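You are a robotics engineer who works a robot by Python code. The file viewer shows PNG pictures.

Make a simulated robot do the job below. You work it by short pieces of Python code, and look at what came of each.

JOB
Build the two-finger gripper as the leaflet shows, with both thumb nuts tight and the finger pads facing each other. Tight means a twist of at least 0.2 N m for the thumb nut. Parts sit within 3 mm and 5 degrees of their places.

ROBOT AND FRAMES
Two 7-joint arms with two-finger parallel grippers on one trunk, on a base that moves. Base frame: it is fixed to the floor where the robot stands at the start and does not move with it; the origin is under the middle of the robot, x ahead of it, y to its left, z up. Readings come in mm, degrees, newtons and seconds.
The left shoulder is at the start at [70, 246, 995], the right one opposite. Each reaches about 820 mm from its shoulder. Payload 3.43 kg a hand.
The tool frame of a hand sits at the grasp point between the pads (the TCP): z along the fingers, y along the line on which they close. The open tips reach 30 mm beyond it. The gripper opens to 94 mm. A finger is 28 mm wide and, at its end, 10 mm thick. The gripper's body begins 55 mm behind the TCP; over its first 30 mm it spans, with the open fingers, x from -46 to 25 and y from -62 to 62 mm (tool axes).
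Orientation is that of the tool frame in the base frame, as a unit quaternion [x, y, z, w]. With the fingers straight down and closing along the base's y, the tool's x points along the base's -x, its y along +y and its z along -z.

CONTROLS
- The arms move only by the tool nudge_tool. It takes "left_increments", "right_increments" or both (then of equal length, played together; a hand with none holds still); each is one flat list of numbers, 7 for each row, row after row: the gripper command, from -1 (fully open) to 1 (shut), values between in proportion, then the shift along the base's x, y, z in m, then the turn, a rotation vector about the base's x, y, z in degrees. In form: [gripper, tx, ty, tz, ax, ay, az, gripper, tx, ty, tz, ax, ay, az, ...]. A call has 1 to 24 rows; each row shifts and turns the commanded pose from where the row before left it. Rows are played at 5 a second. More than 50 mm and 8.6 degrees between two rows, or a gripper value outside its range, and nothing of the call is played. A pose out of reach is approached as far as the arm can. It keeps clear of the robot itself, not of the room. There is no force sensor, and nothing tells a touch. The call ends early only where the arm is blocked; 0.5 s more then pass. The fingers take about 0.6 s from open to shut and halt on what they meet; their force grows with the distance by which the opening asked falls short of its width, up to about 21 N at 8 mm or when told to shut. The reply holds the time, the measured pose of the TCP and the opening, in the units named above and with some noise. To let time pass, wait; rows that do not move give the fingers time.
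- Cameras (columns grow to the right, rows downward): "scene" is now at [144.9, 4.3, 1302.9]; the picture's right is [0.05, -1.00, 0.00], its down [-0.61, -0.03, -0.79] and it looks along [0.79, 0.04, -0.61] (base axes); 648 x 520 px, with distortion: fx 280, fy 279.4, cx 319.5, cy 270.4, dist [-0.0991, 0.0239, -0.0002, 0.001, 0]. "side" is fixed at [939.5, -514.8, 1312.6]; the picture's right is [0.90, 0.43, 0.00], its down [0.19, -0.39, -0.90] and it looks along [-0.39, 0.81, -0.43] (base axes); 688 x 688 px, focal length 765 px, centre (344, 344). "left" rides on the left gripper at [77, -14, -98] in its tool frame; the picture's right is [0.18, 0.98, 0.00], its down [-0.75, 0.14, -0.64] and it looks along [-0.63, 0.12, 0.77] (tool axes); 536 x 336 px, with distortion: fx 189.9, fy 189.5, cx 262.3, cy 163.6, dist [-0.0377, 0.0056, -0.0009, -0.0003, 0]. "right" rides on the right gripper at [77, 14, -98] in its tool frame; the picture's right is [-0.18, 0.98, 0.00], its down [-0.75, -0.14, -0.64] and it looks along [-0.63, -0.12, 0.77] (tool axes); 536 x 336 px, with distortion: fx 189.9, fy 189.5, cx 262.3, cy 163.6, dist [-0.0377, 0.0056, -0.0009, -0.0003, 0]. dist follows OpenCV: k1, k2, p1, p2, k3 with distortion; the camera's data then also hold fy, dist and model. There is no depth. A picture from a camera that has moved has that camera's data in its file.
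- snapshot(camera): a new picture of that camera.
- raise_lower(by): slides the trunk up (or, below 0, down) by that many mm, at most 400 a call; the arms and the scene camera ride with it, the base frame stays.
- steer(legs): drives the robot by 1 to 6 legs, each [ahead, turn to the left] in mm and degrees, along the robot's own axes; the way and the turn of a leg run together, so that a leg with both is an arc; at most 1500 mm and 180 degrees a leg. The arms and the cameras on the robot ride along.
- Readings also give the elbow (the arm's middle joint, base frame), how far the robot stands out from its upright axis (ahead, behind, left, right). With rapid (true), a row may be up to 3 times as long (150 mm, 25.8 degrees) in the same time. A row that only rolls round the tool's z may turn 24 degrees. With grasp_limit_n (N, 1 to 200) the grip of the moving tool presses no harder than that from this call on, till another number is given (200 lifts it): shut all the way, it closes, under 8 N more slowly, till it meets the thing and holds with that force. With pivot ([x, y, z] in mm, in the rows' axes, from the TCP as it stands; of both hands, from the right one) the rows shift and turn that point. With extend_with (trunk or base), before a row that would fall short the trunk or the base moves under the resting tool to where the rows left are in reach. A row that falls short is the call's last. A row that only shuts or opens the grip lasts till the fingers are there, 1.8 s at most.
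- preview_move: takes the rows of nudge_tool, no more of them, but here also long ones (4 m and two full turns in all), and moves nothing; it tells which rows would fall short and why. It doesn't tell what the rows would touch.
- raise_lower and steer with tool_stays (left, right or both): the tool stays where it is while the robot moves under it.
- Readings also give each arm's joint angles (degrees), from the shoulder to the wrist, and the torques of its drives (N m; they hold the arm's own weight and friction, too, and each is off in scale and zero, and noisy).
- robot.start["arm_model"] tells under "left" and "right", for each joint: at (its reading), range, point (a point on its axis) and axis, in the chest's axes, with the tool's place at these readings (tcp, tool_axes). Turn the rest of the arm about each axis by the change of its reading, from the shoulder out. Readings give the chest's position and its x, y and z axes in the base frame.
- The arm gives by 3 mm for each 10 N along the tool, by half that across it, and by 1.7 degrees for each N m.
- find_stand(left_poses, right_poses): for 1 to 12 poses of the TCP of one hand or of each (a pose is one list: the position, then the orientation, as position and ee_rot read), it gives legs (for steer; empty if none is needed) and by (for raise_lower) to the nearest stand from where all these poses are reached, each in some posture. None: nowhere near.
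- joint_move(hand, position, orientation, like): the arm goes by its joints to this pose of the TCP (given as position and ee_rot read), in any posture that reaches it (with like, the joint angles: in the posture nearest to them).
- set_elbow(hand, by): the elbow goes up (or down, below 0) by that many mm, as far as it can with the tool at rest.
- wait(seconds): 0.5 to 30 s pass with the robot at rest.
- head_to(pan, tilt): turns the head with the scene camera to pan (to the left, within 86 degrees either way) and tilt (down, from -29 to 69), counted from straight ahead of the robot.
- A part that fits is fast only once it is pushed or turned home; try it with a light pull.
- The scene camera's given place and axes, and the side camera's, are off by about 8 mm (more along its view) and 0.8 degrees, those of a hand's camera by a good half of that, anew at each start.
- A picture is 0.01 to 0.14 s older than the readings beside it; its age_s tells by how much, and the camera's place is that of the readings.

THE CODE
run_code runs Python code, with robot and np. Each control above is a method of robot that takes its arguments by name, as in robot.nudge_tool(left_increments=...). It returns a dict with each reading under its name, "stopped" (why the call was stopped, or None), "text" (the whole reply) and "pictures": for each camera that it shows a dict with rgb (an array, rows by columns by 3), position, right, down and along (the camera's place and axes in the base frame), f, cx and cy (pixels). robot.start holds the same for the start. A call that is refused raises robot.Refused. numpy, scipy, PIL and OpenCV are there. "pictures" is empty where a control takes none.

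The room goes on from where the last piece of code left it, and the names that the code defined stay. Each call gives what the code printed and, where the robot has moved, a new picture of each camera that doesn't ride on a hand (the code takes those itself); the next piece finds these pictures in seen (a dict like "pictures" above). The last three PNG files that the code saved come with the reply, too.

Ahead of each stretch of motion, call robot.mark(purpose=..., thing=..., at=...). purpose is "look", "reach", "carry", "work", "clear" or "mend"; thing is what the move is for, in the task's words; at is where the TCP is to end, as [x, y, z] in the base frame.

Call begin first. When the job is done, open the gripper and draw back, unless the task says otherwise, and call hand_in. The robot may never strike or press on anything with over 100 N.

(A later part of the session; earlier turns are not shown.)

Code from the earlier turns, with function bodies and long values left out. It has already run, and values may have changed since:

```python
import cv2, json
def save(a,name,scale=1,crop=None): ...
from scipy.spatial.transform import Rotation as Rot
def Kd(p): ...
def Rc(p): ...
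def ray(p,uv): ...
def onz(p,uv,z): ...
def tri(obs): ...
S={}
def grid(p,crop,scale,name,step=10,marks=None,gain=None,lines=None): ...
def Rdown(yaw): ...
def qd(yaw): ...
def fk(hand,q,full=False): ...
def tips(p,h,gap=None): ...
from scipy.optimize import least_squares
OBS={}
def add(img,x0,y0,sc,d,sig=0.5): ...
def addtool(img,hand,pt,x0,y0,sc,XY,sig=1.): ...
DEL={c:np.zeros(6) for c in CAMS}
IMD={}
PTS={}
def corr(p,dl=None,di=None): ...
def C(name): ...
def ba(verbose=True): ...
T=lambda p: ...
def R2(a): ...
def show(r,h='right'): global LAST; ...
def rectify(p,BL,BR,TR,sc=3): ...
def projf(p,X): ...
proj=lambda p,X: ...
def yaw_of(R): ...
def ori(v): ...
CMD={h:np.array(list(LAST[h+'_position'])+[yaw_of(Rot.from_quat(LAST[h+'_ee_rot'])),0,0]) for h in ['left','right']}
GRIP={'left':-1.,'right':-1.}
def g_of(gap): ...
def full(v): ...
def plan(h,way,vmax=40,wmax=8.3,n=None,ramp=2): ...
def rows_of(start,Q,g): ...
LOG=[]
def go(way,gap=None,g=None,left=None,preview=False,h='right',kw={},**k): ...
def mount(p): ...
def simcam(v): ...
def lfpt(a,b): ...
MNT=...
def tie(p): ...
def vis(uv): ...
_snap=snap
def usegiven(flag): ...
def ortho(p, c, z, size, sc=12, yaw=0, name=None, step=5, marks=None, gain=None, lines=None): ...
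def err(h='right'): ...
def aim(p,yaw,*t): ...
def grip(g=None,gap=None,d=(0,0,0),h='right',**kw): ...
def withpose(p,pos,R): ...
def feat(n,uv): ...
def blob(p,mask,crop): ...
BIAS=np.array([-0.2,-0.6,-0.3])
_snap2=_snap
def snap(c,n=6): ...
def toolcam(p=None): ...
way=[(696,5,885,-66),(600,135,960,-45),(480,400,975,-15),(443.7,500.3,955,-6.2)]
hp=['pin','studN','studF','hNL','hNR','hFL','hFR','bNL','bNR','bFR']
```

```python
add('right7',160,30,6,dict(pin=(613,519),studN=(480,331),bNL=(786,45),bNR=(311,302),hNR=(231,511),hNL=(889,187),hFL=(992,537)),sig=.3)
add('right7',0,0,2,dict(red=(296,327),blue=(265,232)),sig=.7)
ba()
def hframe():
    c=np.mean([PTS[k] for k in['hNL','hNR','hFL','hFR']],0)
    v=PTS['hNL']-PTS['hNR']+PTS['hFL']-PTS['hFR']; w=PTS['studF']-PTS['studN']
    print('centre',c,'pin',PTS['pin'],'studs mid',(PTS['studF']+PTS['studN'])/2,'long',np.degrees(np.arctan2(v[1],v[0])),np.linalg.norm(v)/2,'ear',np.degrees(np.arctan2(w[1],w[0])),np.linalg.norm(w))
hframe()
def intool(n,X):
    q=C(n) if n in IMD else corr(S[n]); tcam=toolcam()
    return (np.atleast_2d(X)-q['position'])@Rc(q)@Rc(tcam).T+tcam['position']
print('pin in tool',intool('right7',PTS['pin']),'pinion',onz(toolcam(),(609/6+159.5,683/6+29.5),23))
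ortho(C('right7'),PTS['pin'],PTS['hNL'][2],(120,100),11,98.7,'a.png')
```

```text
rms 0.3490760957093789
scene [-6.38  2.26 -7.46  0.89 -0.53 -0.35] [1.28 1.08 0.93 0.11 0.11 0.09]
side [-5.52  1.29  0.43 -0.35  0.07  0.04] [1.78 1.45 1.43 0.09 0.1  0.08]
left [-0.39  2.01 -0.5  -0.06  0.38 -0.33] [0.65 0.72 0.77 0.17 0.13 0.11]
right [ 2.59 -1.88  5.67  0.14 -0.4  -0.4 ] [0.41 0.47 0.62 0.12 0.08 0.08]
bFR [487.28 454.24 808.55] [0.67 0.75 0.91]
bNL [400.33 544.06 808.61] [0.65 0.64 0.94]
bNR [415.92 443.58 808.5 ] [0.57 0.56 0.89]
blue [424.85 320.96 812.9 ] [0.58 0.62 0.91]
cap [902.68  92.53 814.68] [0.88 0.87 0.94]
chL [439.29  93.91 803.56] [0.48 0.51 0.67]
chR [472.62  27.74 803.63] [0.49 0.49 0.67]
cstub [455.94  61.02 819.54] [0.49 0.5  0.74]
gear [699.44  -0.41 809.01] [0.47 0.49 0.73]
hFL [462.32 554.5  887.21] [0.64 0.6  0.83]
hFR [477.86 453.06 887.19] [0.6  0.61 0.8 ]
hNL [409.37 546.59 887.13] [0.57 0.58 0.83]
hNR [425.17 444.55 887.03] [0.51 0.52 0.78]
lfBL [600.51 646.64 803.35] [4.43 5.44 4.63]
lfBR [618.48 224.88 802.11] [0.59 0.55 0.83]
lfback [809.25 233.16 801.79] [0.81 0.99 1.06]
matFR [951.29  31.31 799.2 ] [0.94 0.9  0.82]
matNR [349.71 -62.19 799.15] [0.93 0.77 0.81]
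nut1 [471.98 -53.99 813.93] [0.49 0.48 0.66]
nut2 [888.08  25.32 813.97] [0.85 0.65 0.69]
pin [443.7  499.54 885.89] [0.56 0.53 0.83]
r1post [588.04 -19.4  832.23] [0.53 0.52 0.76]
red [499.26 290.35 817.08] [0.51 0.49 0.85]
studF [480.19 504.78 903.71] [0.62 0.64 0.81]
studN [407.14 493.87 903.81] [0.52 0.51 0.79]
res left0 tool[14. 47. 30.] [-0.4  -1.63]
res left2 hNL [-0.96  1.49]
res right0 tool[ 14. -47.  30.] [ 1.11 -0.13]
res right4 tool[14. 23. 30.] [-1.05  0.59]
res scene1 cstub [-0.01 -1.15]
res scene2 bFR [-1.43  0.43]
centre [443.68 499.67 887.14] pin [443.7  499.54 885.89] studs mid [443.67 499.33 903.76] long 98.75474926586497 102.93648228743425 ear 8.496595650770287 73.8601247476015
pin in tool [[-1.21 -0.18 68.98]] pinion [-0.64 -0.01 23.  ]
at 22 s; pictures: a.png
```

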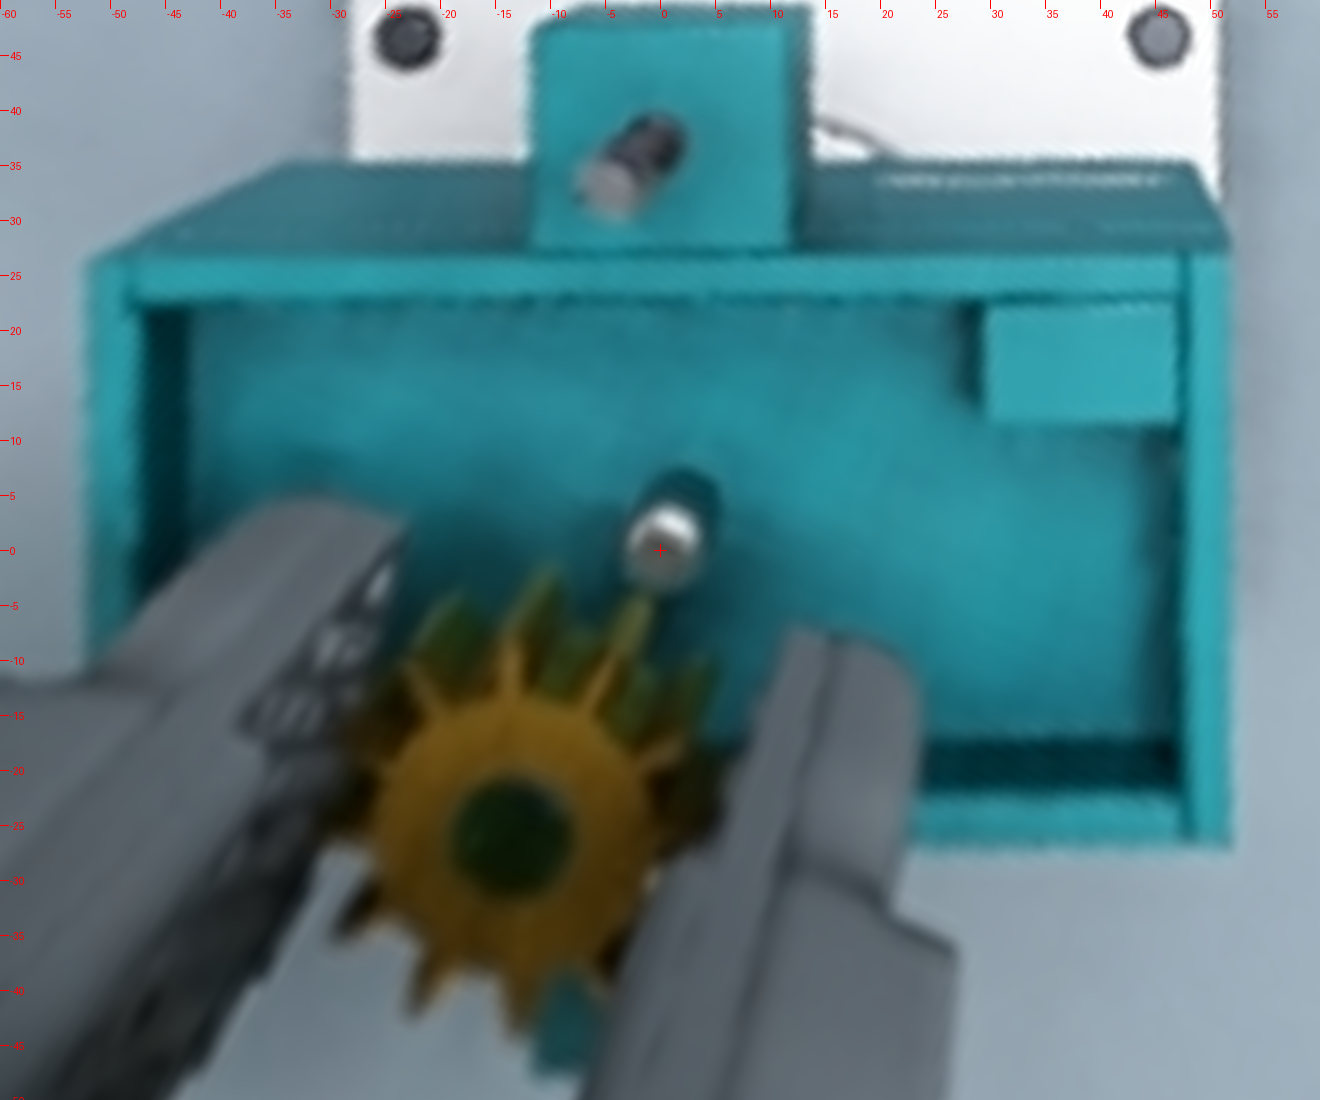

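```python
from scipy.ndimage import map_coordinates
HC=np.array([443.7,499.6,887.1]); HY=98.7
def H(l,m,z=0): return np.array([*(HC[:2]+R2(HY)@[l,m]),HC[2]+z])
def segs(poly,z,closed=True,step=2.,trim=2.):
    out=[];n=len(poly)
    for i in range(n if closed else n-1):
        a=np.array([*poly[i][:2],poly[i][2] if len(poly[i])>2 else z],float);b=np.array([*poly[(i+1)%n][:2],poly[(i+1)%n][2] if len(poly[(i+1)%n])>2 else z],float);L=np.linalg.norm(b-a);t=(b-a)/L
        for s in np.arange(trim,L-trim+1e-6,step): out.append(np.r_[a+t*s,t])
    return np.array(out)
def circ(c,r,z,n=32,a0=0,a1=360):
    a=np.radians(np.linspace(a0,a1,n,endpoint=False)); return np.stack([c[0]+r*np.cos(a),c[1]+r*np.sin(a),a*0+z,-np.sin(a),np.cos(a),a*0],1)
def rect(x0,x1,y0,y1): return [(x0,y0),(x1,y0),(x1,y1),(x0,y1)]
def gripmask(gap,extra=[]):
    tcam=toolcam(); m=np.zeros((336,536),np.uint8)
    boxes=[[(-15,15),(s*(gap/2-1),s*(gap/2+12)),(10,30.5)] for s in(-1,1)]+[[(-16,16),(s*(gap/2-2.5),s*(gap/2+17)),(-55,16)] for s in(-1,1)]+extra
    for b in boxes:
        P_=np.array([[x,y,z] for x in b[0] for y in b[1] for z in b[2]]); cv2.fillConvexPoly(m,cv2.convexHull(projf(tcam,P_).round().astype(np.int32)),1)
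    cv2.fillPoly(m,[np.array([(120,223),(396,195),(437,258),(480,336),(55,336),(84,280)],np.int32)],1)
    return cv2.dilate(m,np.ones((5,5),np.uint8))
def place(M,x):
    R=Rot.from_euler('zyx',[x[3],x[5] if len(x)>4 else 0,x[4] if len(x)>4 else 0],degrees=True).as_matrix() if False else (Rot.from_rotvec(np.radians([x[4],x[5],0])) if len(x)>4 else Rot.identity()).as_matrix()@Rot.from_euler('z',x[3],degrees=True).as_matrix()
    return M[:,:3]@R.T+x[:3],M[:,3:]@R.T
def edgefit(views,M,x0,sig,rng=(2.5,1.5,1.2),thr=4,show_=None,sc=6):
    # views: list of (camera,mask[,model]); x=(x,y,z,yaw[,tiltx,tilty]); sig: prior widths
    x0=np.array(x0,float);x=x0.copy();sig=np.array(sig,float)
    for r_ in rng:
        data=[]
        for vw in views:
            q,mask=vw[:2]; Mv=vw[2] if len(vw)>2 else M
            X,Tn=place(Mv,x); uv=projf(q,X); t=projf(q,X+Tn*.1)-uv; t/=np.linalg.norm(t,axis=1)[:,None]+1e-12; nrm=np.stack([-t[:,1],t[:,0]],1)
            h_,w_=q['rgb'].shape[:2]; ok=(uv[:,0]>3)&(uv[:,0]<w_-4)&(uv[:,1]>3)&(uv[:,1]<h_-4)
            if mask is not None: ok&=mask[np.clip(uv[:,1].round().astype(int),0,h_-1),np.clip(uv[:,0].round().astype(int),0,w_-1)]==0
            s=np.arange(-r_-.5,r_+.51,.1); pp=uv[:,None]+nrm[:,None]*s[None,:,None]
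            prof=np.stack([np.mean([map_coordinates(q['rgb'][...,c].astype(float),[pp[...,1]+o*t[:,1:2],pp[...,0]+o*t[:,0:1]],order=3,mode='nearest') for o in(-.7,0,.7)],0) for c in range(3)],-1)
            g=np.linalg.norm(prof[:,10:]-prof[:,:-10],axis=-1); sm=s[5:-5]; k=g.argmax(1); gm=g.max(1)
            ok&=(gm>thr*3)&(k>0)&(k<g.shape[1]-1)
            data.append((q,Mv[ok],(uv+nrm*sm[k][:,None])[ok],nrm[ok],np.sqrt(np.clip(gm[ok]/60,0.1,1))))
        def f(x): return np.concatenate([((projf(q,place(Mv,x)[0])-tg)*n_).sum(1)*w/.3 for q,Mv,tg,n_,w in data]+[(x-x0)/sig])
        s_=least_squares(f,x,loss='soft_l1',f_scale=.7); x=s_.x
    res=f(x)[:-len(x)]*.3; sd=np.sqrt(np.diag(np.linalg.inv(s_.jac.T@s_.jac)))
    print('  fit',x,'+-',sd,'n',len(res),'med res',np.median(np.abs(res)).round(2))
    if show_:
        from PIL import ImageDraw
        for (q,Mv,tg,n_,w),nm in zip(data,[show_] if isinstance(show_,str) else show_):
            if nm is None or len(Mv)==0: continue
            uv=projf(q,place(Mv,x)[0]); lo=np.maximum((uv.min(0)-15).astype(int),0);hi=(uv.max(0)+15).astype(int)
            s2=int(np.clip(1200//(hi-lo).max(),3,14)); im=grid(q,(lo[0],lo[1],hi[0],hi[1]),s2,None); d=ImageDraw.Draw(im)
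            for u,v in uv: X_=(u-lo[0]+.5)*s2;Y_=(v-lo[1]+.5)*s2; d.ellipse([X_-1,Y_-1,X_+1,Y_+1],fill=(255,0,0))
            im.save(nm)
    return x
MH=np.vstack([segs(rect(-51.7,51.7,-26.7,26.7),0),segs([(47.7,11),(47.7,-22.7),(-29,-22.7)],0,False),segs([(-47.7,-11),(-47.7,22.7),(29,22.7)],0,False)])
pbox=[[(-15,15),(-14,14),(22,33)]]
x=edgefit([(corr(S['right7']),gripmask(25.6,pbox))],MH,[*HC,HY],[2,2,2,1])
x=edgefit([(corr(S['right2']),gripmask(94))],MH,[*HC,HY],[2,2,2,1])
go([CMD['right'][:4]+[.55,-.23,-33,0]],vmax=16)
S['right8']=snap('right',10); S['side8']=snap('side',2)
x=edgefit([(corr(S['right8']),gripmask(25.6,pbox))],MH,[*HC,HY],[2,2,2,1],show_='a.png')
def tool_of(p,X): return (np.atleast_2d(X)-p['right_p'])@p['right_R']
print('housing centre in tool',tool_of(S['right8'],x[:3]))
grid(S['side8'],(300,230,390,320),10,'b.png',10)
```

```text
fit [443.68 499.55 887.48  98.65] +- [0.1  0.06 0.32 0.09] n 156 med res 0.25
  fit [444.05 499.94 887.7   98.77] +- [0.04 0.22 0.26 0.08] n 252 med res 0.18
t 23.5 stop None | p [441.4, 500.0, 921.2] yaw,tilt [-6.31  0.33  0.25] gap 25.6 
 q [116.7, 7.9, 67.8, 81.7, 92.1, 92.5, -103.1] tq [15.43, 3.5, 8.59, -2.43, 0.05, 0.01, 0.12] elbow [468.4, 171.0, 1168.6] chest [44.2, 204.8, 1049.6] base [44.9, 203.0, 33.0]
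 cmd [444.25 500.07 922.    -6.2    0.     0.  ] meas-cmd [-2.85 -0.07 -0.8 ]
  fit [444.9  500.34 886.79  98.75] +- [0.07 0.05 0.16 0.09] n 106 med res 0.13
housing centre in tool [[-3.66  0.6  34.39]]
at 24 s; pictures: scene, side, a.png, b.png
```

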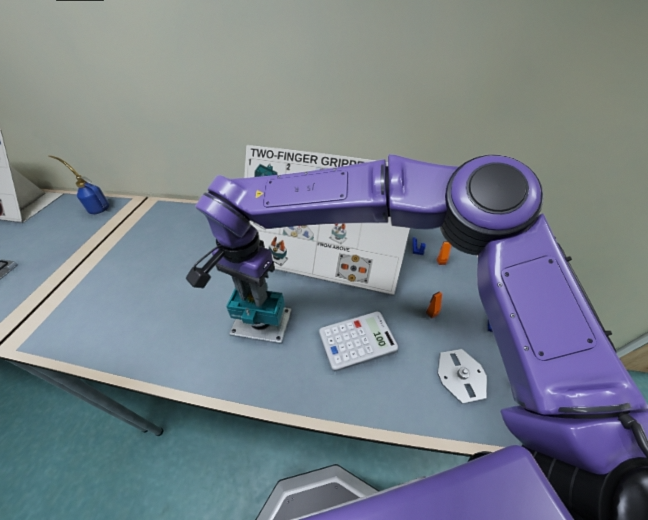

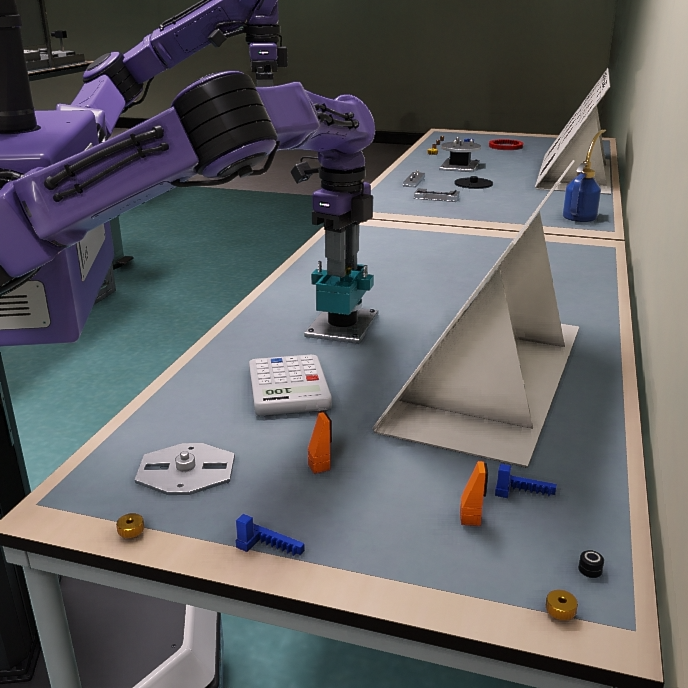

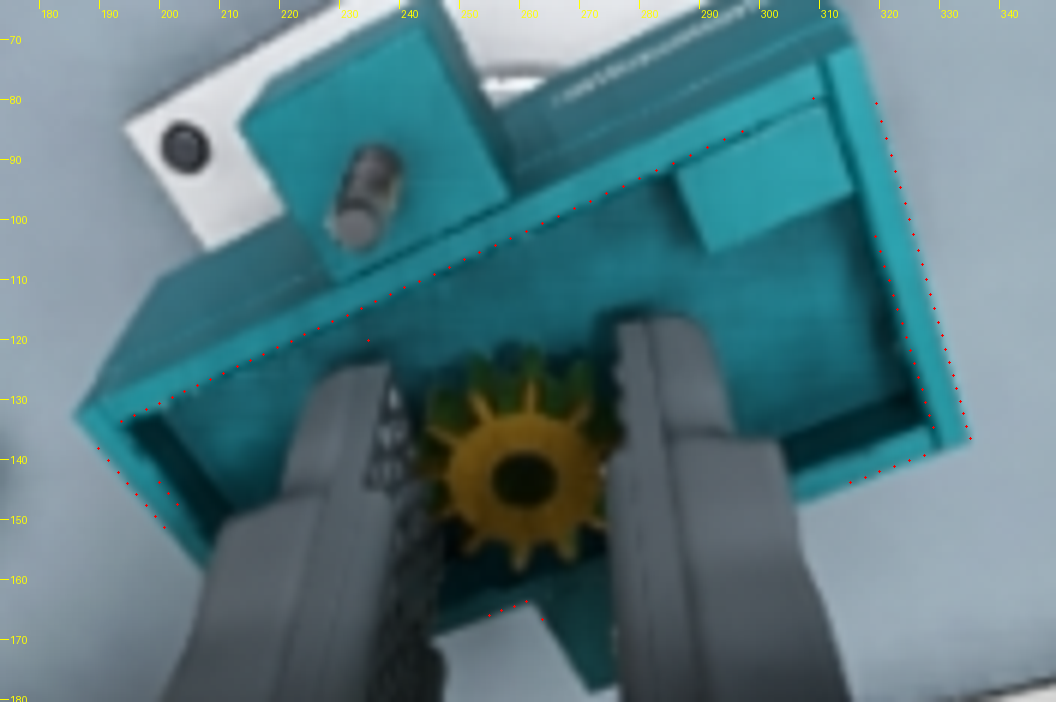

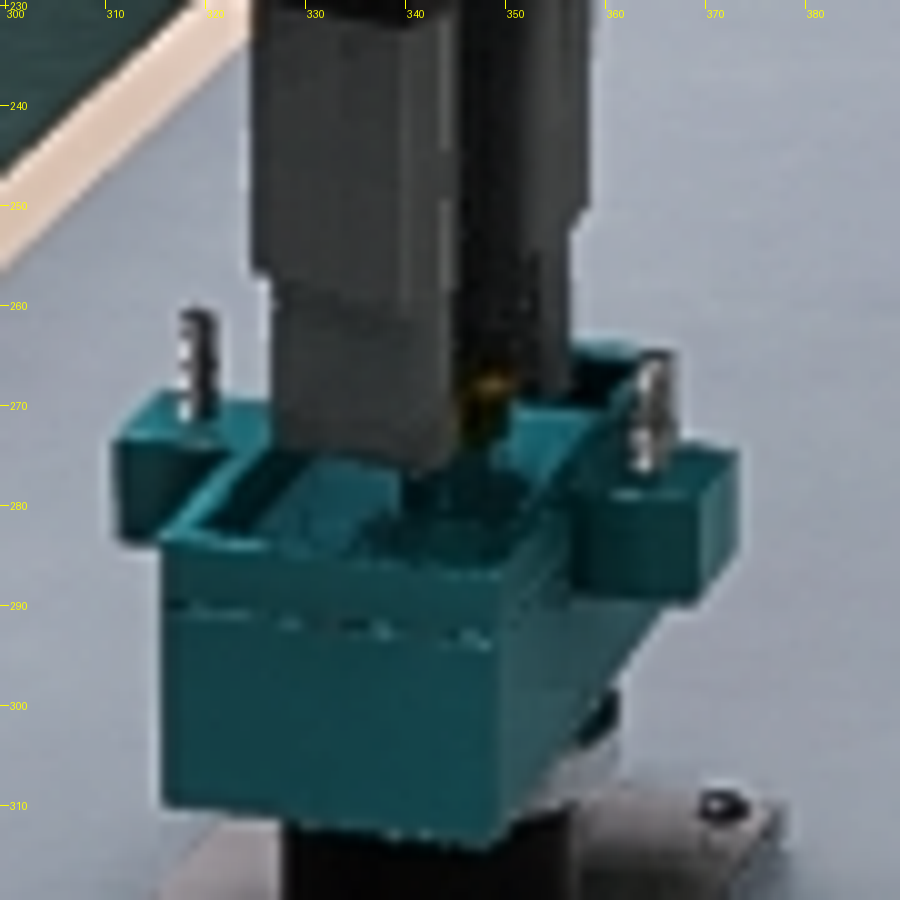

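```python
def gradimg(p):
    if '_g' not in p:
        a=cv2.GaussianBlur(p['rgb'].astype(np.float32),(0,0),.6); p['_g']=(cv2.Sobel(a,cv2.CV_32F,1,0,ksize=3)/8,cv2.Sobel(a,cv2.CV_32F,0,1,ksize=3)/8)
    return p['_g']
def coarse(views,M,x0,R=5,st=.5,top=3,dz=(0,),dyaw=(0,)):
    out=[]; x0=np.array(x0,float); G=[gradimg(v[0]) for v in views]
    for dw in dyaw:
     for z in dz:
      for dx in np.arange(-R,R+.01,st):
        for dy in np.arange(-R,R+.01,st):
            x=x0.copy();x[:4]+=[dx,dy,z,dw];sc_=0;n=0
            for vw,(gx,gy) in zip(views,G):
                q,mask=vw[:2]; X,Tn=place(vw[2] if len(vw)>2 else M,x); uv=projf(q,X); t=projf(q,X+Tn*.1)-uv; t/=np.linalg.norm(t,axis=1)[:,None]
                u=uv.astype(np.float32)[None]; a=cv2.remap(gx,u[...,0],u[...,1],1)[0]; b=cv2.remap(gy,u[...,0],u[...,1],1)[0]
                g=np.linalg.norm(-a*t[:,1:2]+b*t[:,0:1],axis=1)
                ok=np.ones(len(g),bool) if mask is None else cv2.remap(mask,u[...,0],u[...,1],0,borderValue=1)[0]==0
                sc_+=np.sqrt(g[ok]).sum();n+=ok.sum()
            out.append((sc_/max(n,1),x))
    out.sort(key=lambda t:-t[0]); pk=[]
    for s,x in out:
        if all(np.linalg.norm(x[:2]-y[:2])>1.6 for _,y in pk): pk.append((s,x))
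        if len(pk)>=top: break
    print('  coarse',[(round(float(s),2),x.round(1).tolist()) for s,x in pk]); return pk[0][1]
def fitH(n,extra,M=None,show_='a.png',gap=None):
    p=S[n]; M=MH if M is None else M; v=[(corr(p),gripmask(gap or p['right_gap'],extra))]
    x=coarse(v,M,[*HC,HY]); x=edgefit(v,M,x,[2,2,2,1],rng=(1.5,1.2),show_=show_)
    print(n,'housing centre in tool',tool_of(p,x[:3]),'yaw rel',x[3]-yaw_of(p['right_R'])); return x
x=fitH('right7',pbox,show_=None); x=fitH('right8',pbox)
p=S['right8']; print('given cam',p['given'][0],'tied',p['position'])
```

```text
coarse [(5.09, [443.7, 499.6, 887.1, 98.7]), (4.53, [444.2, 496.1, 887.1, 98.7]), (4.24, [443.2, 503.6, 887.1, 98.7])]
  fit [443.69 499.55 887.45  98.65] +- [0.11 0.06 0.32 0.09] n 156 med res 0.26
right7 housing centre in tool [[-1.   -0.09 67.35]] yaw rel 104.90236883947912
  coarse [(5.08, [440.7, 499.6, 887.1, 98.7]), (4.44, [441.7, 496.1, 887.1, 98.7]), (4.23, [444.7, 500.1, 887.1, 98.7])]
  fit [441.36 499.77 886.55  98.65] +- [0.08 0.04 0.15 0.08] n 158 med res 0.25
right8 housing centre in tool [[-0.2  -0.36 34.64]] yaw rel 104.95457690921207
given cam [ 369.   521.2 1019.1] tied [ 366.97  521.95 1019.73]
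at 24 s; pictures: a.png
```

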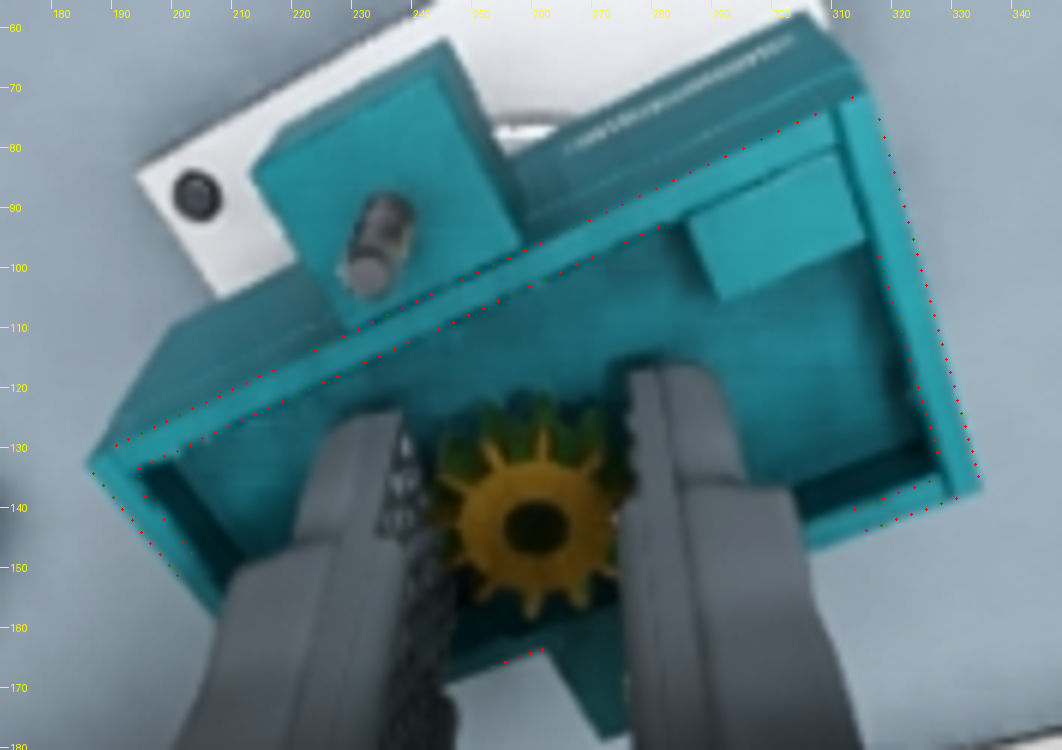

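```python
def snap(c,n=6):
    p=_snap2(c,n); p['cmd']=CMD['right'].copy(); p['read_p']=p['right_p'].copy(); p['read_R']=p['right_R'].copy()
    if np.linalg.norm(p['right_p']-CMD['right'][:3]-BIAS)<5:
        p['right_p']=.2*p['right_p']+.8*(CMD['right'][:3]+BIAS)
        p['right_R']=Rot.from_matrix([p['right_R'],ori(CMD['right']).as_matrix()]).mean([.3,.7]).as_matrix()
    return tie(p)
go([CMD['right'][:4]+[-.45,-.3,-4,0],CMD['right'][:4]+[-.45,-.3,-13.6,0]],vmax=4.5)
S['right9']=snap('right',10)
x=fitH('right9',pbox)
print('pinion',onz(toolcam(),(260.9,143.4),23))
```

```text
t 24.7 stop None | p [442.7, 499.4, 909.7] yaw,tilt [-6.19  0.22  0.13] gap 25.6 
 q [115.6, 7.8, 67.3, 82.1, 91.6, 91.3, -102.2] tq [14.98, 3.91, 6.89, -2.36, -0.34, 0.14, 0.12] elbow [469.7, 170.9, 1165.4] chest [44.6, 205.3, 1048.6] base [44.9, 203.0, 33.0]
 cmd [443.8  499.77 908.4   -6.2    0.     0.  ] meas-cmd [-1.1  -0.37  1.3 ]
  coarse [(4.96, [443.2, 498.6, 887.1, 98.7]), (4.41, [444.2, 495.1, 887.1, 98.7]), (4.37, [446.7, 499.6, 887.1, 98.7])]
  fit [444.04 499.04 885.59  98.79] +- [0.06 0.04 0.11 0.07] n 151 med res 0.16
right9 housing centre in tool [[-0.66 -0.12 22.83]] yaw rel 104.99096917534955
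pinion [-0.68 -0.09 23.  ]
at 25 s; pictures: scene, side, a.png
```

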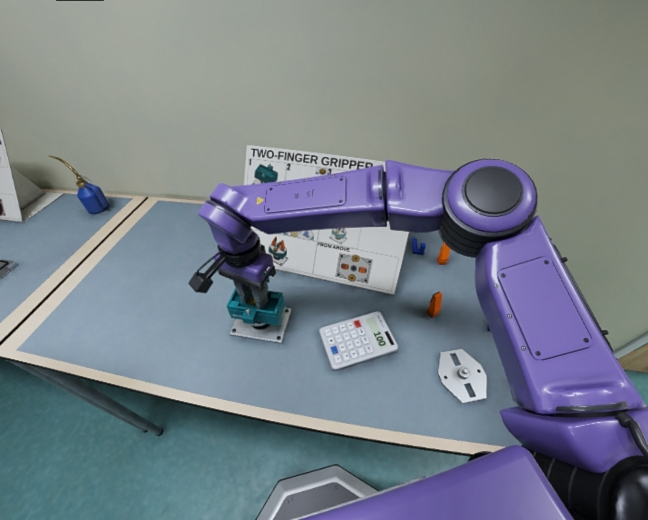

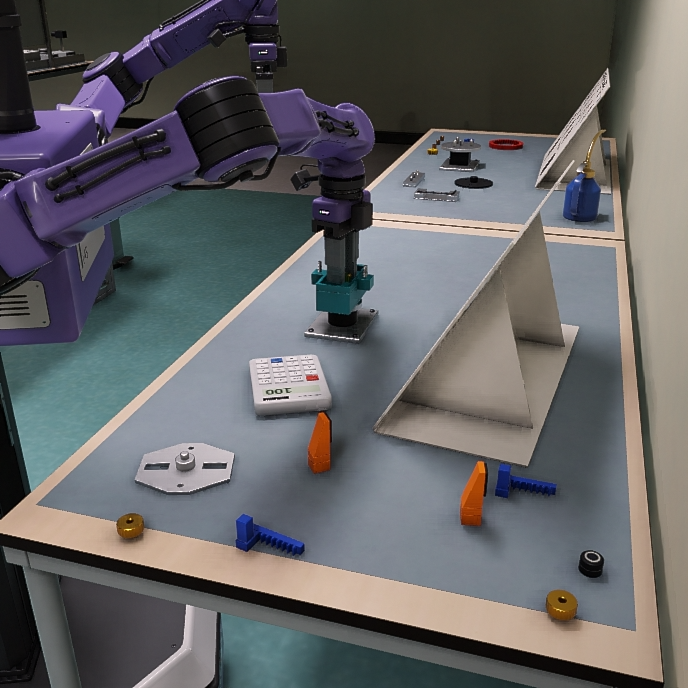

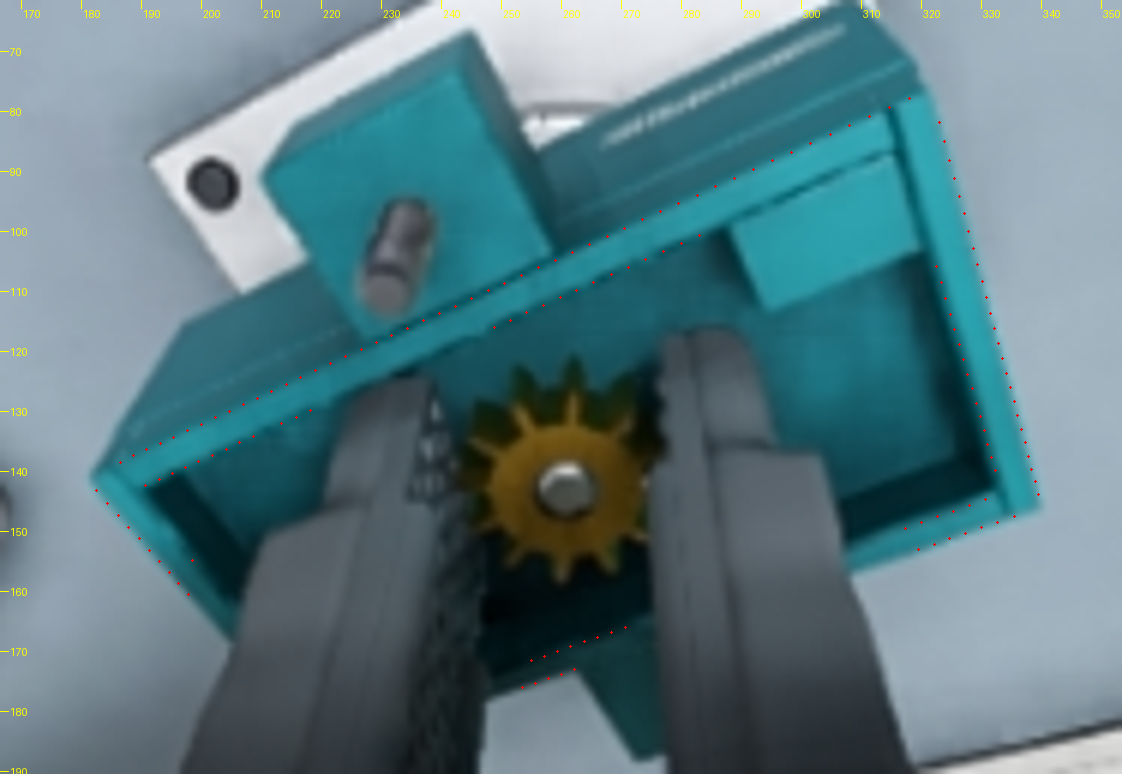

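```python
robot.mark(purpose='clear',thing='pinion',at=[444,500,955])
grip(gap=33)
go([CMD['right'][:4]+[0,0,20,0],(446,494,958,-10)],vmax=22)
S['right10']=snap('right',10)
x=fitH('right10',[],show_=None)
q=corr(S['right10'])
ortho(q,x,x[2]-.3,(60,60),16,x[3],'a.png')
ortho(C('right4'),PTS['r1post'][:2]+R2(-3.6)@[25,5],808.6,(80,50),16,-3.6,'b.png')
```

```text
t 25.4 stop None | p [444.2, 498.8, 907.8] yaw,tilt [-6.19  0.22  0.13] gap 32.9 
 q [115.5, 8.0, 67.2, 82.4, 91.5, 91.0, -102.0] tq [15.83, 3.36, 8.89, -2.44, 0.05, 0.08, 0.14] elbow [469.8, 167.4, 1165.0] chest [45.0, 204.1, 1048.7] base [44.9, 203.0, 32.9]
 cmd [443.8  499.77 908.4   -6.2    0.     0.  ] meas-cmd [ 0.4  -0.97 -0.6 ]
t 26.6 stop None | p [446.7, 492.2, 956.5] yaw,tilt [-9.87  0.1   0.12] gap 32.9 
 q [119.7, 9.1, 68.5, 81.9, 93.1, 95.6, -101.9] tq [15.3, 2.57, 8.45, -2.76, 0.08, 0.22, -0.09] elbow [462.7, 163.6, 1189.6] chest [45.5, 203.6, 1053.6] base [44.9, 203.0, 33.0]
 cmd [446. 494. 958. -10.   0.   0.] meas-cmd [ 0.7 -1.8 -1.5]
  coarse [(5.16, [443.7, 499.6, 887.1, 98.7]), (4.7, [444.2, 496.1, 887.1, 98.7]), (4.35, [443.2, 503.6, 887.1, 98.7])]
  fit [443.46 499.59 887.68  98.62] +- [0.09 0.05 0.21 0.09] n 185 med res 0.25
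right10 housing centre in tool [[ 3.55  5.86 69.79]] yaw rel 108.58393714715814
at 27 s; pictures: scene, side, a.png, b.png
```

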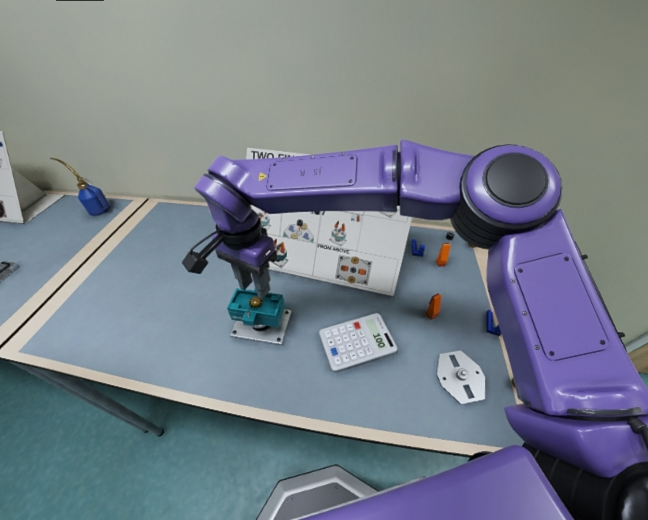

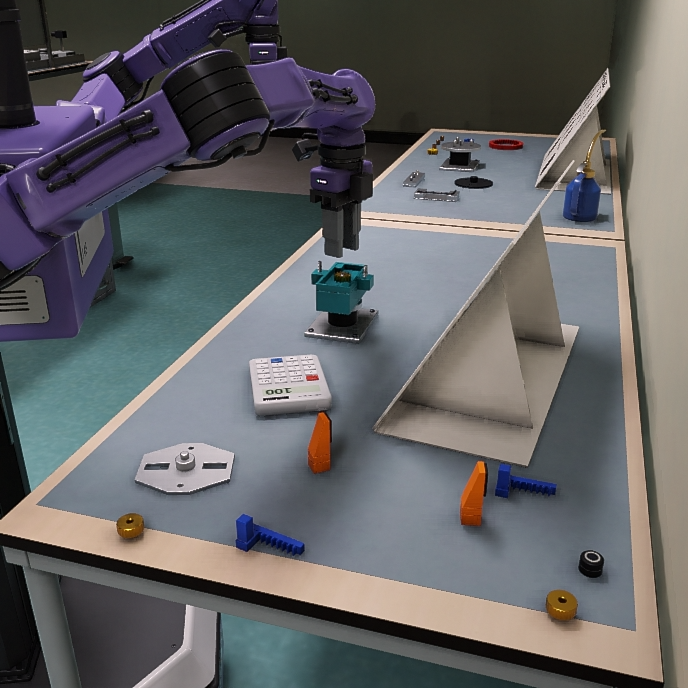

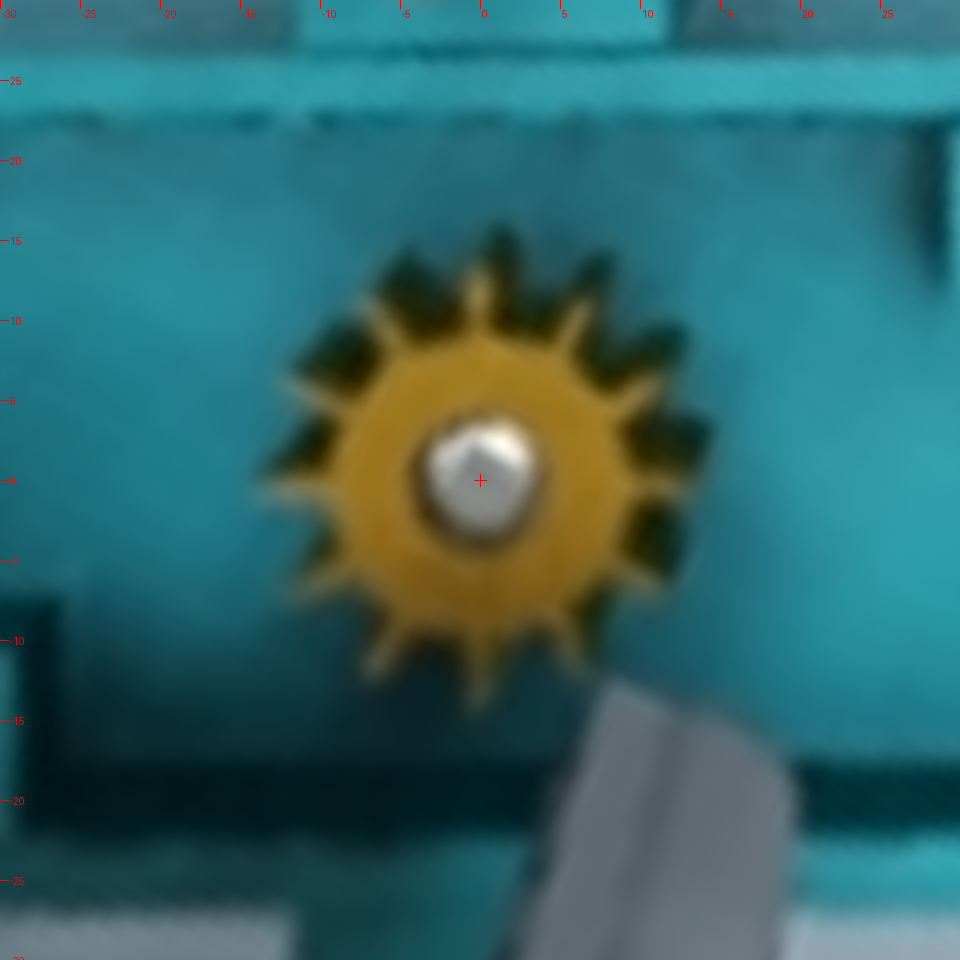

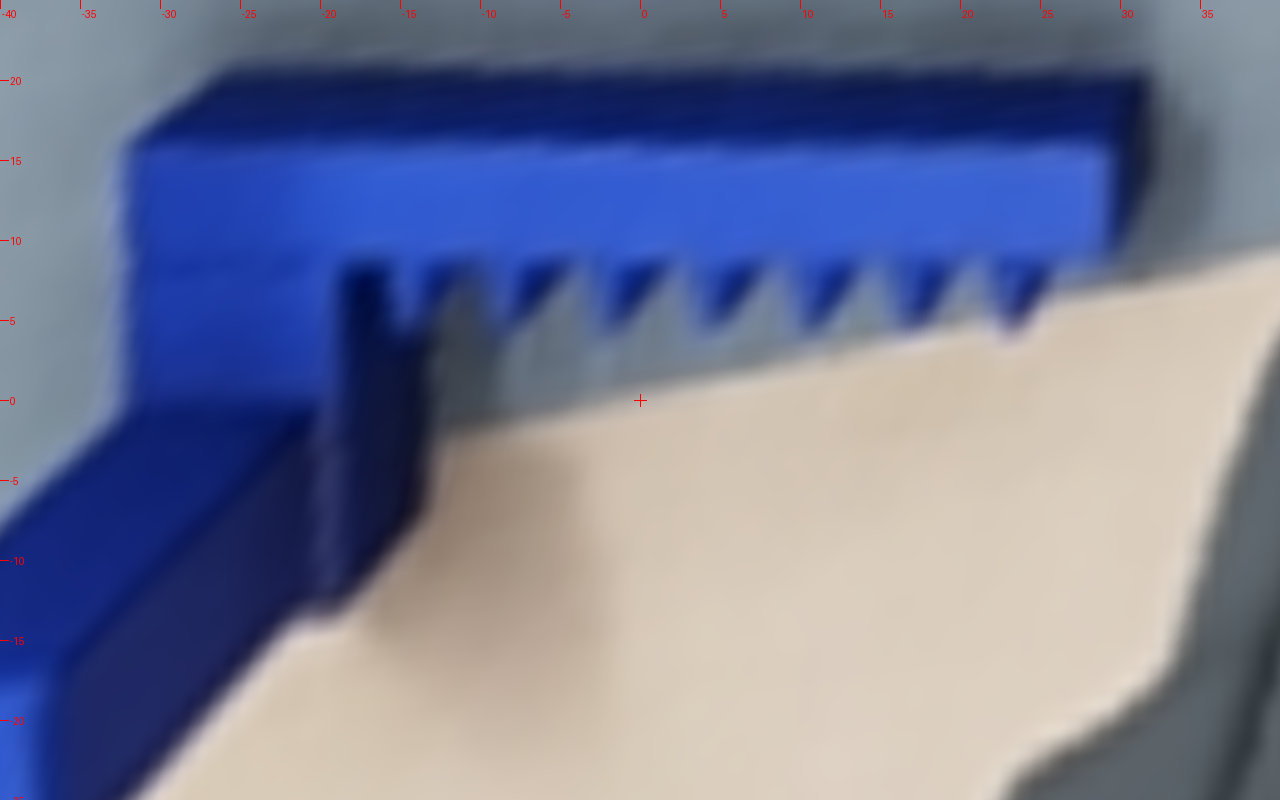

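```python
robot.mark(purpose='reach',thing='first rack',at=[588,-19,844])
way=[(520,250,962,-52),(580,10,915,-88),(587.6,-19,872,-93.6),(587.6,-19,844,-93.6)]
go(way,preview=True)
go(way,gap=30)
S['right11']=snap('right',10); S['side11']=snap('side',2)
grid(S['right11'],(200,70,380,200),7,'a.png',10)
grid(S['side11'],(200,470,320,570),9,'b.png',10)
```

```text
16 rows: every row is in reach
t 30.2 stop None | p [587.6, -19.2, 842.2] yaw,tilt [-93.56   0.    -0.  ] gap 29.5 
 q [141.9, 119.2, 47.0, 122.2, 23.1, 134.3, -93.8] tq [2.56, -11.93, 8.85, 2.54, -0.03, 0.1, 0.05] elbow [330.3, -217.8, 950.2] chest [44.8, 203.8, 1058.2] base [44.9, 203.0, 32.9]
 cmd [587.6 -19.  844.  -93.6   0.    0. ] meas-cmd [ 0.  -0.2 -1.8]
at 30 s; pictures: scene, side, a.png, b.png
```

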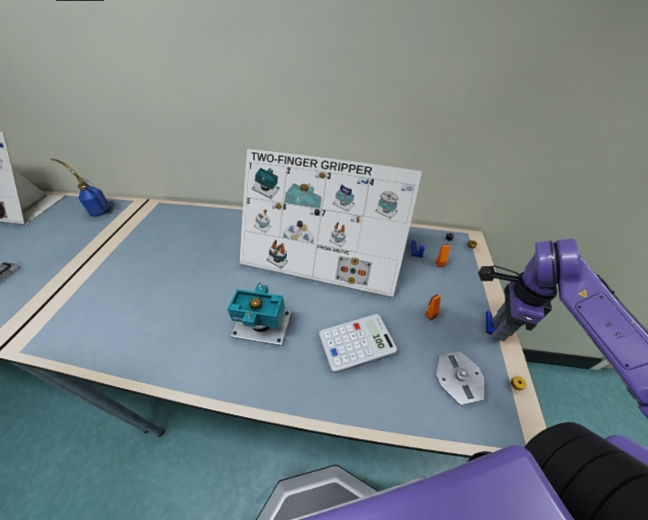

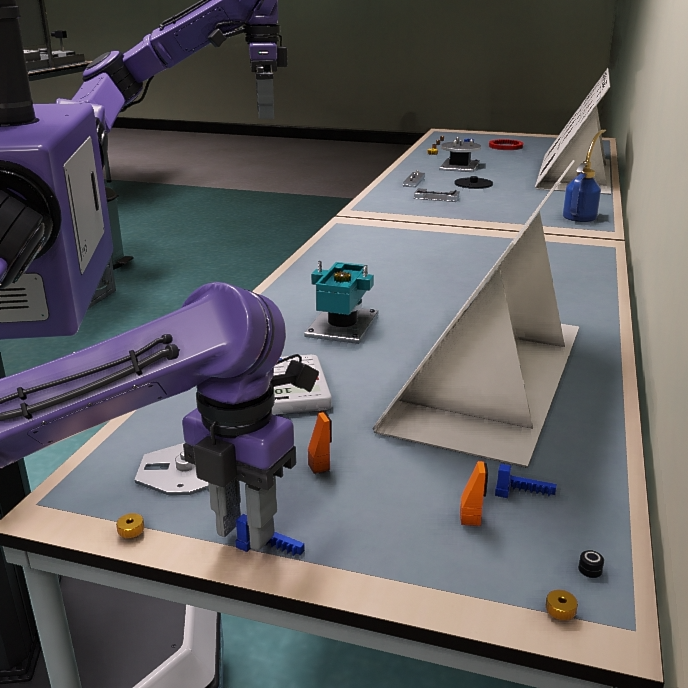

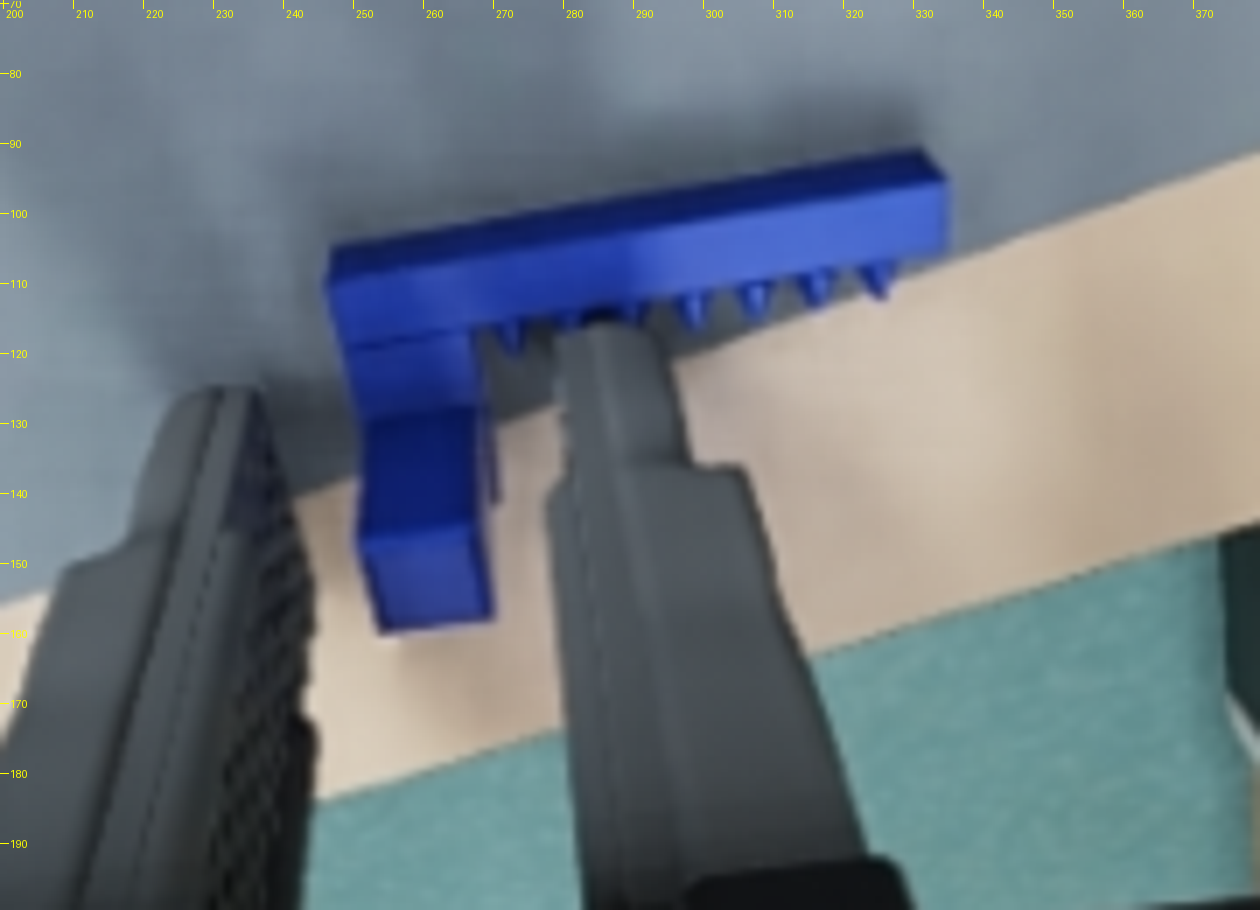

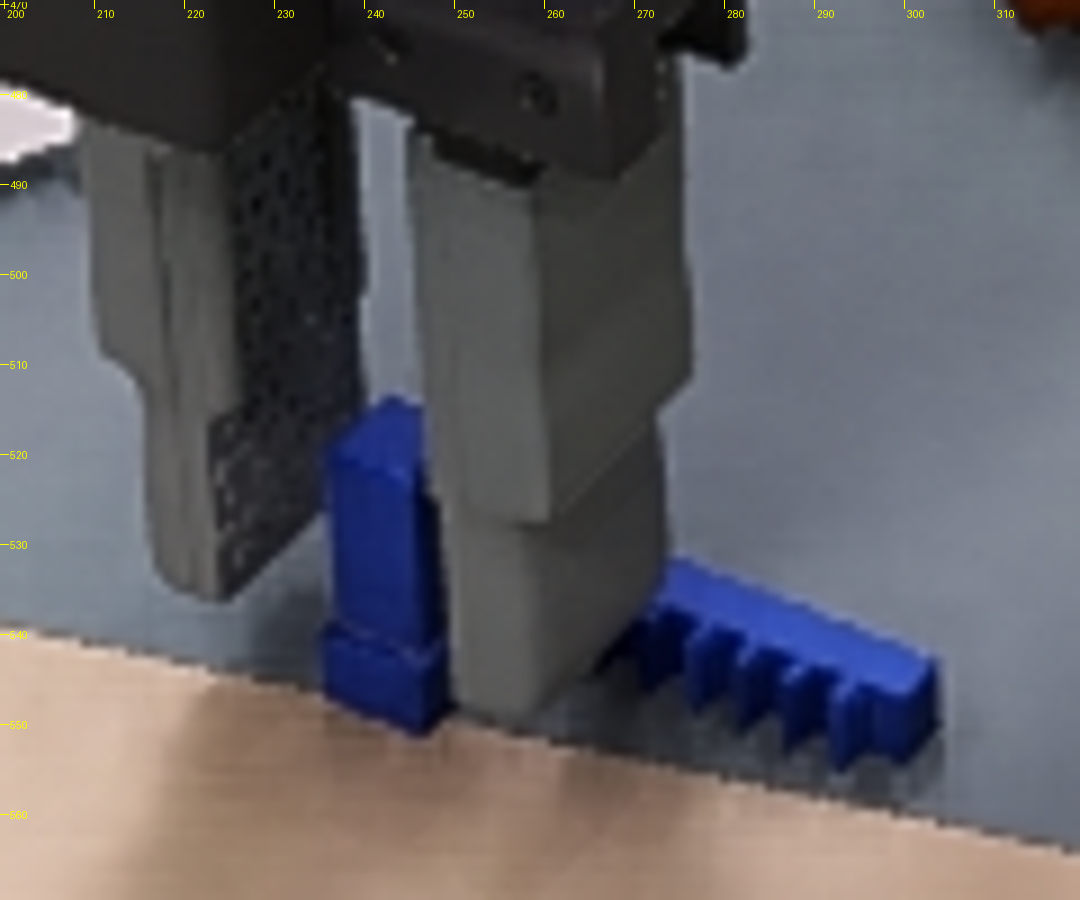

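```python
for n,i in [('right3',0),('right4',1),('right5',2),('right6',3),('right7',4),('right8',5)]:
    p=S[n]; p.setdefault('read_p',p['right_p'].copy()); p.setdefault('read_R',p['right_R'].copy())
    p['right_p']=.2*p['read_p']+.8*(p['cmd'][:3]+BIAS); p['right_R']=Rot.from_matrix([p['read_R'],ori(p['cmd']).as_matrix()]).mean([.3,.7]).as_matrix(); tie(p)
add('right11',200,70,7,dict(rEndOT=(947,181),rEndOB=(920,147),rEndIT=(948,256),rBackOT=(327,283),rBackOB=(332,246),r1post=(425,579),rP1=(357,541),rP2=(472,528),rP3=(494,618),rP4=(379,635)),sig=.3)
add('right4',90,30,6,dict(rEndOT=(659,524),rEndOB=(674,499),rEndIT=(662,568),rBackOT=(220,471),rBackOB=(258,445),rP1=(168,654),rP2=(254,660),rP3=(280,735),rP4=(195,726)),sig=.3)
add('side11',200,470,9,dict(rEndOT=(938,659),rEndIT=(897,695)),sig=.5)
S['side11']['cam']='side'
ba(False); print(DEL['right'],{k:v for k,v in IMD.items() if k.startswith('right')}); hframe()
o=PTS['r1post']; v=PTS['rEndOT']-PTS['rBackOT']; a1=np.degrees(np.arctan2(v[1],v[0])); print(a1,o)
for k in PTS:
    if k[0]=='r' and k[1] in 'EBP': print(k,R2(-a1)@(PTS[k]-o)[:2],PTS[k][2].round(2))
ortho(C('right11'),o[:2]+R2(a1)@[25,5],(PTS['rEndOT'][2]+PTS['rBackOT'][2])/2,(80,50),16,a1,'a.png')
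print(intool('right11',o))
```

```text
[ 2.69 -1.86  5.91  0.18 -0.43 -0.43] {'right0': array([ 0.27,  0.14, -0.2 ,  0.01, -0.01,  0.16]), 'right2': array([ 0.01, -0.11, -0.1 ,  0.02, -0.05, -0.03]), 'right3': array([ 0.26,  0.01, -0.3 , -0.  ,  0.06, -0.05]), 'right4': array([-0.35,  0.03,  0.78, -0.02, -0.04, -0.01]), 'right5': array([-0.24,  0.12,  0.01, -0.01, -0.02, -0.  ]), 'right7': array([-0.05, -0.21, -0.26,  0.03,  0.01, -0.01]), 'right11': array([ 0.23, -0.19, -0.11,  0.01,  0.03, -0.07])}
centre [443.91 499.62 886.9 ] pin [443.94 499.5  885.65] studs mid [443.9  499.29 903.52] long 98.75910480902975 102.91308410313282 ear 8.474308185351957 73.83111262925443
-4.42335677392324 [587.69 -19.22 832.27]
rBackOB [-6.94 21.2 ] 799.53
rBackOT [-6.59 21.64] 809.91
rEndIT [54.53 14.34] 808.9
rEndOB [54.14 21.7 ] 799.34
rEndOT [54.29 21.64] 808.28
rP1 [-5.55  5.69] 832.62
rP2 [5.24 5.21] 831.82
rP3 [ 5.76 -6.26] 831.91
rP4 [-5.83 -6.26] 832.28
[[ 0.15 -0.1  11.09]]
at 30 s; pictures: a.png
```

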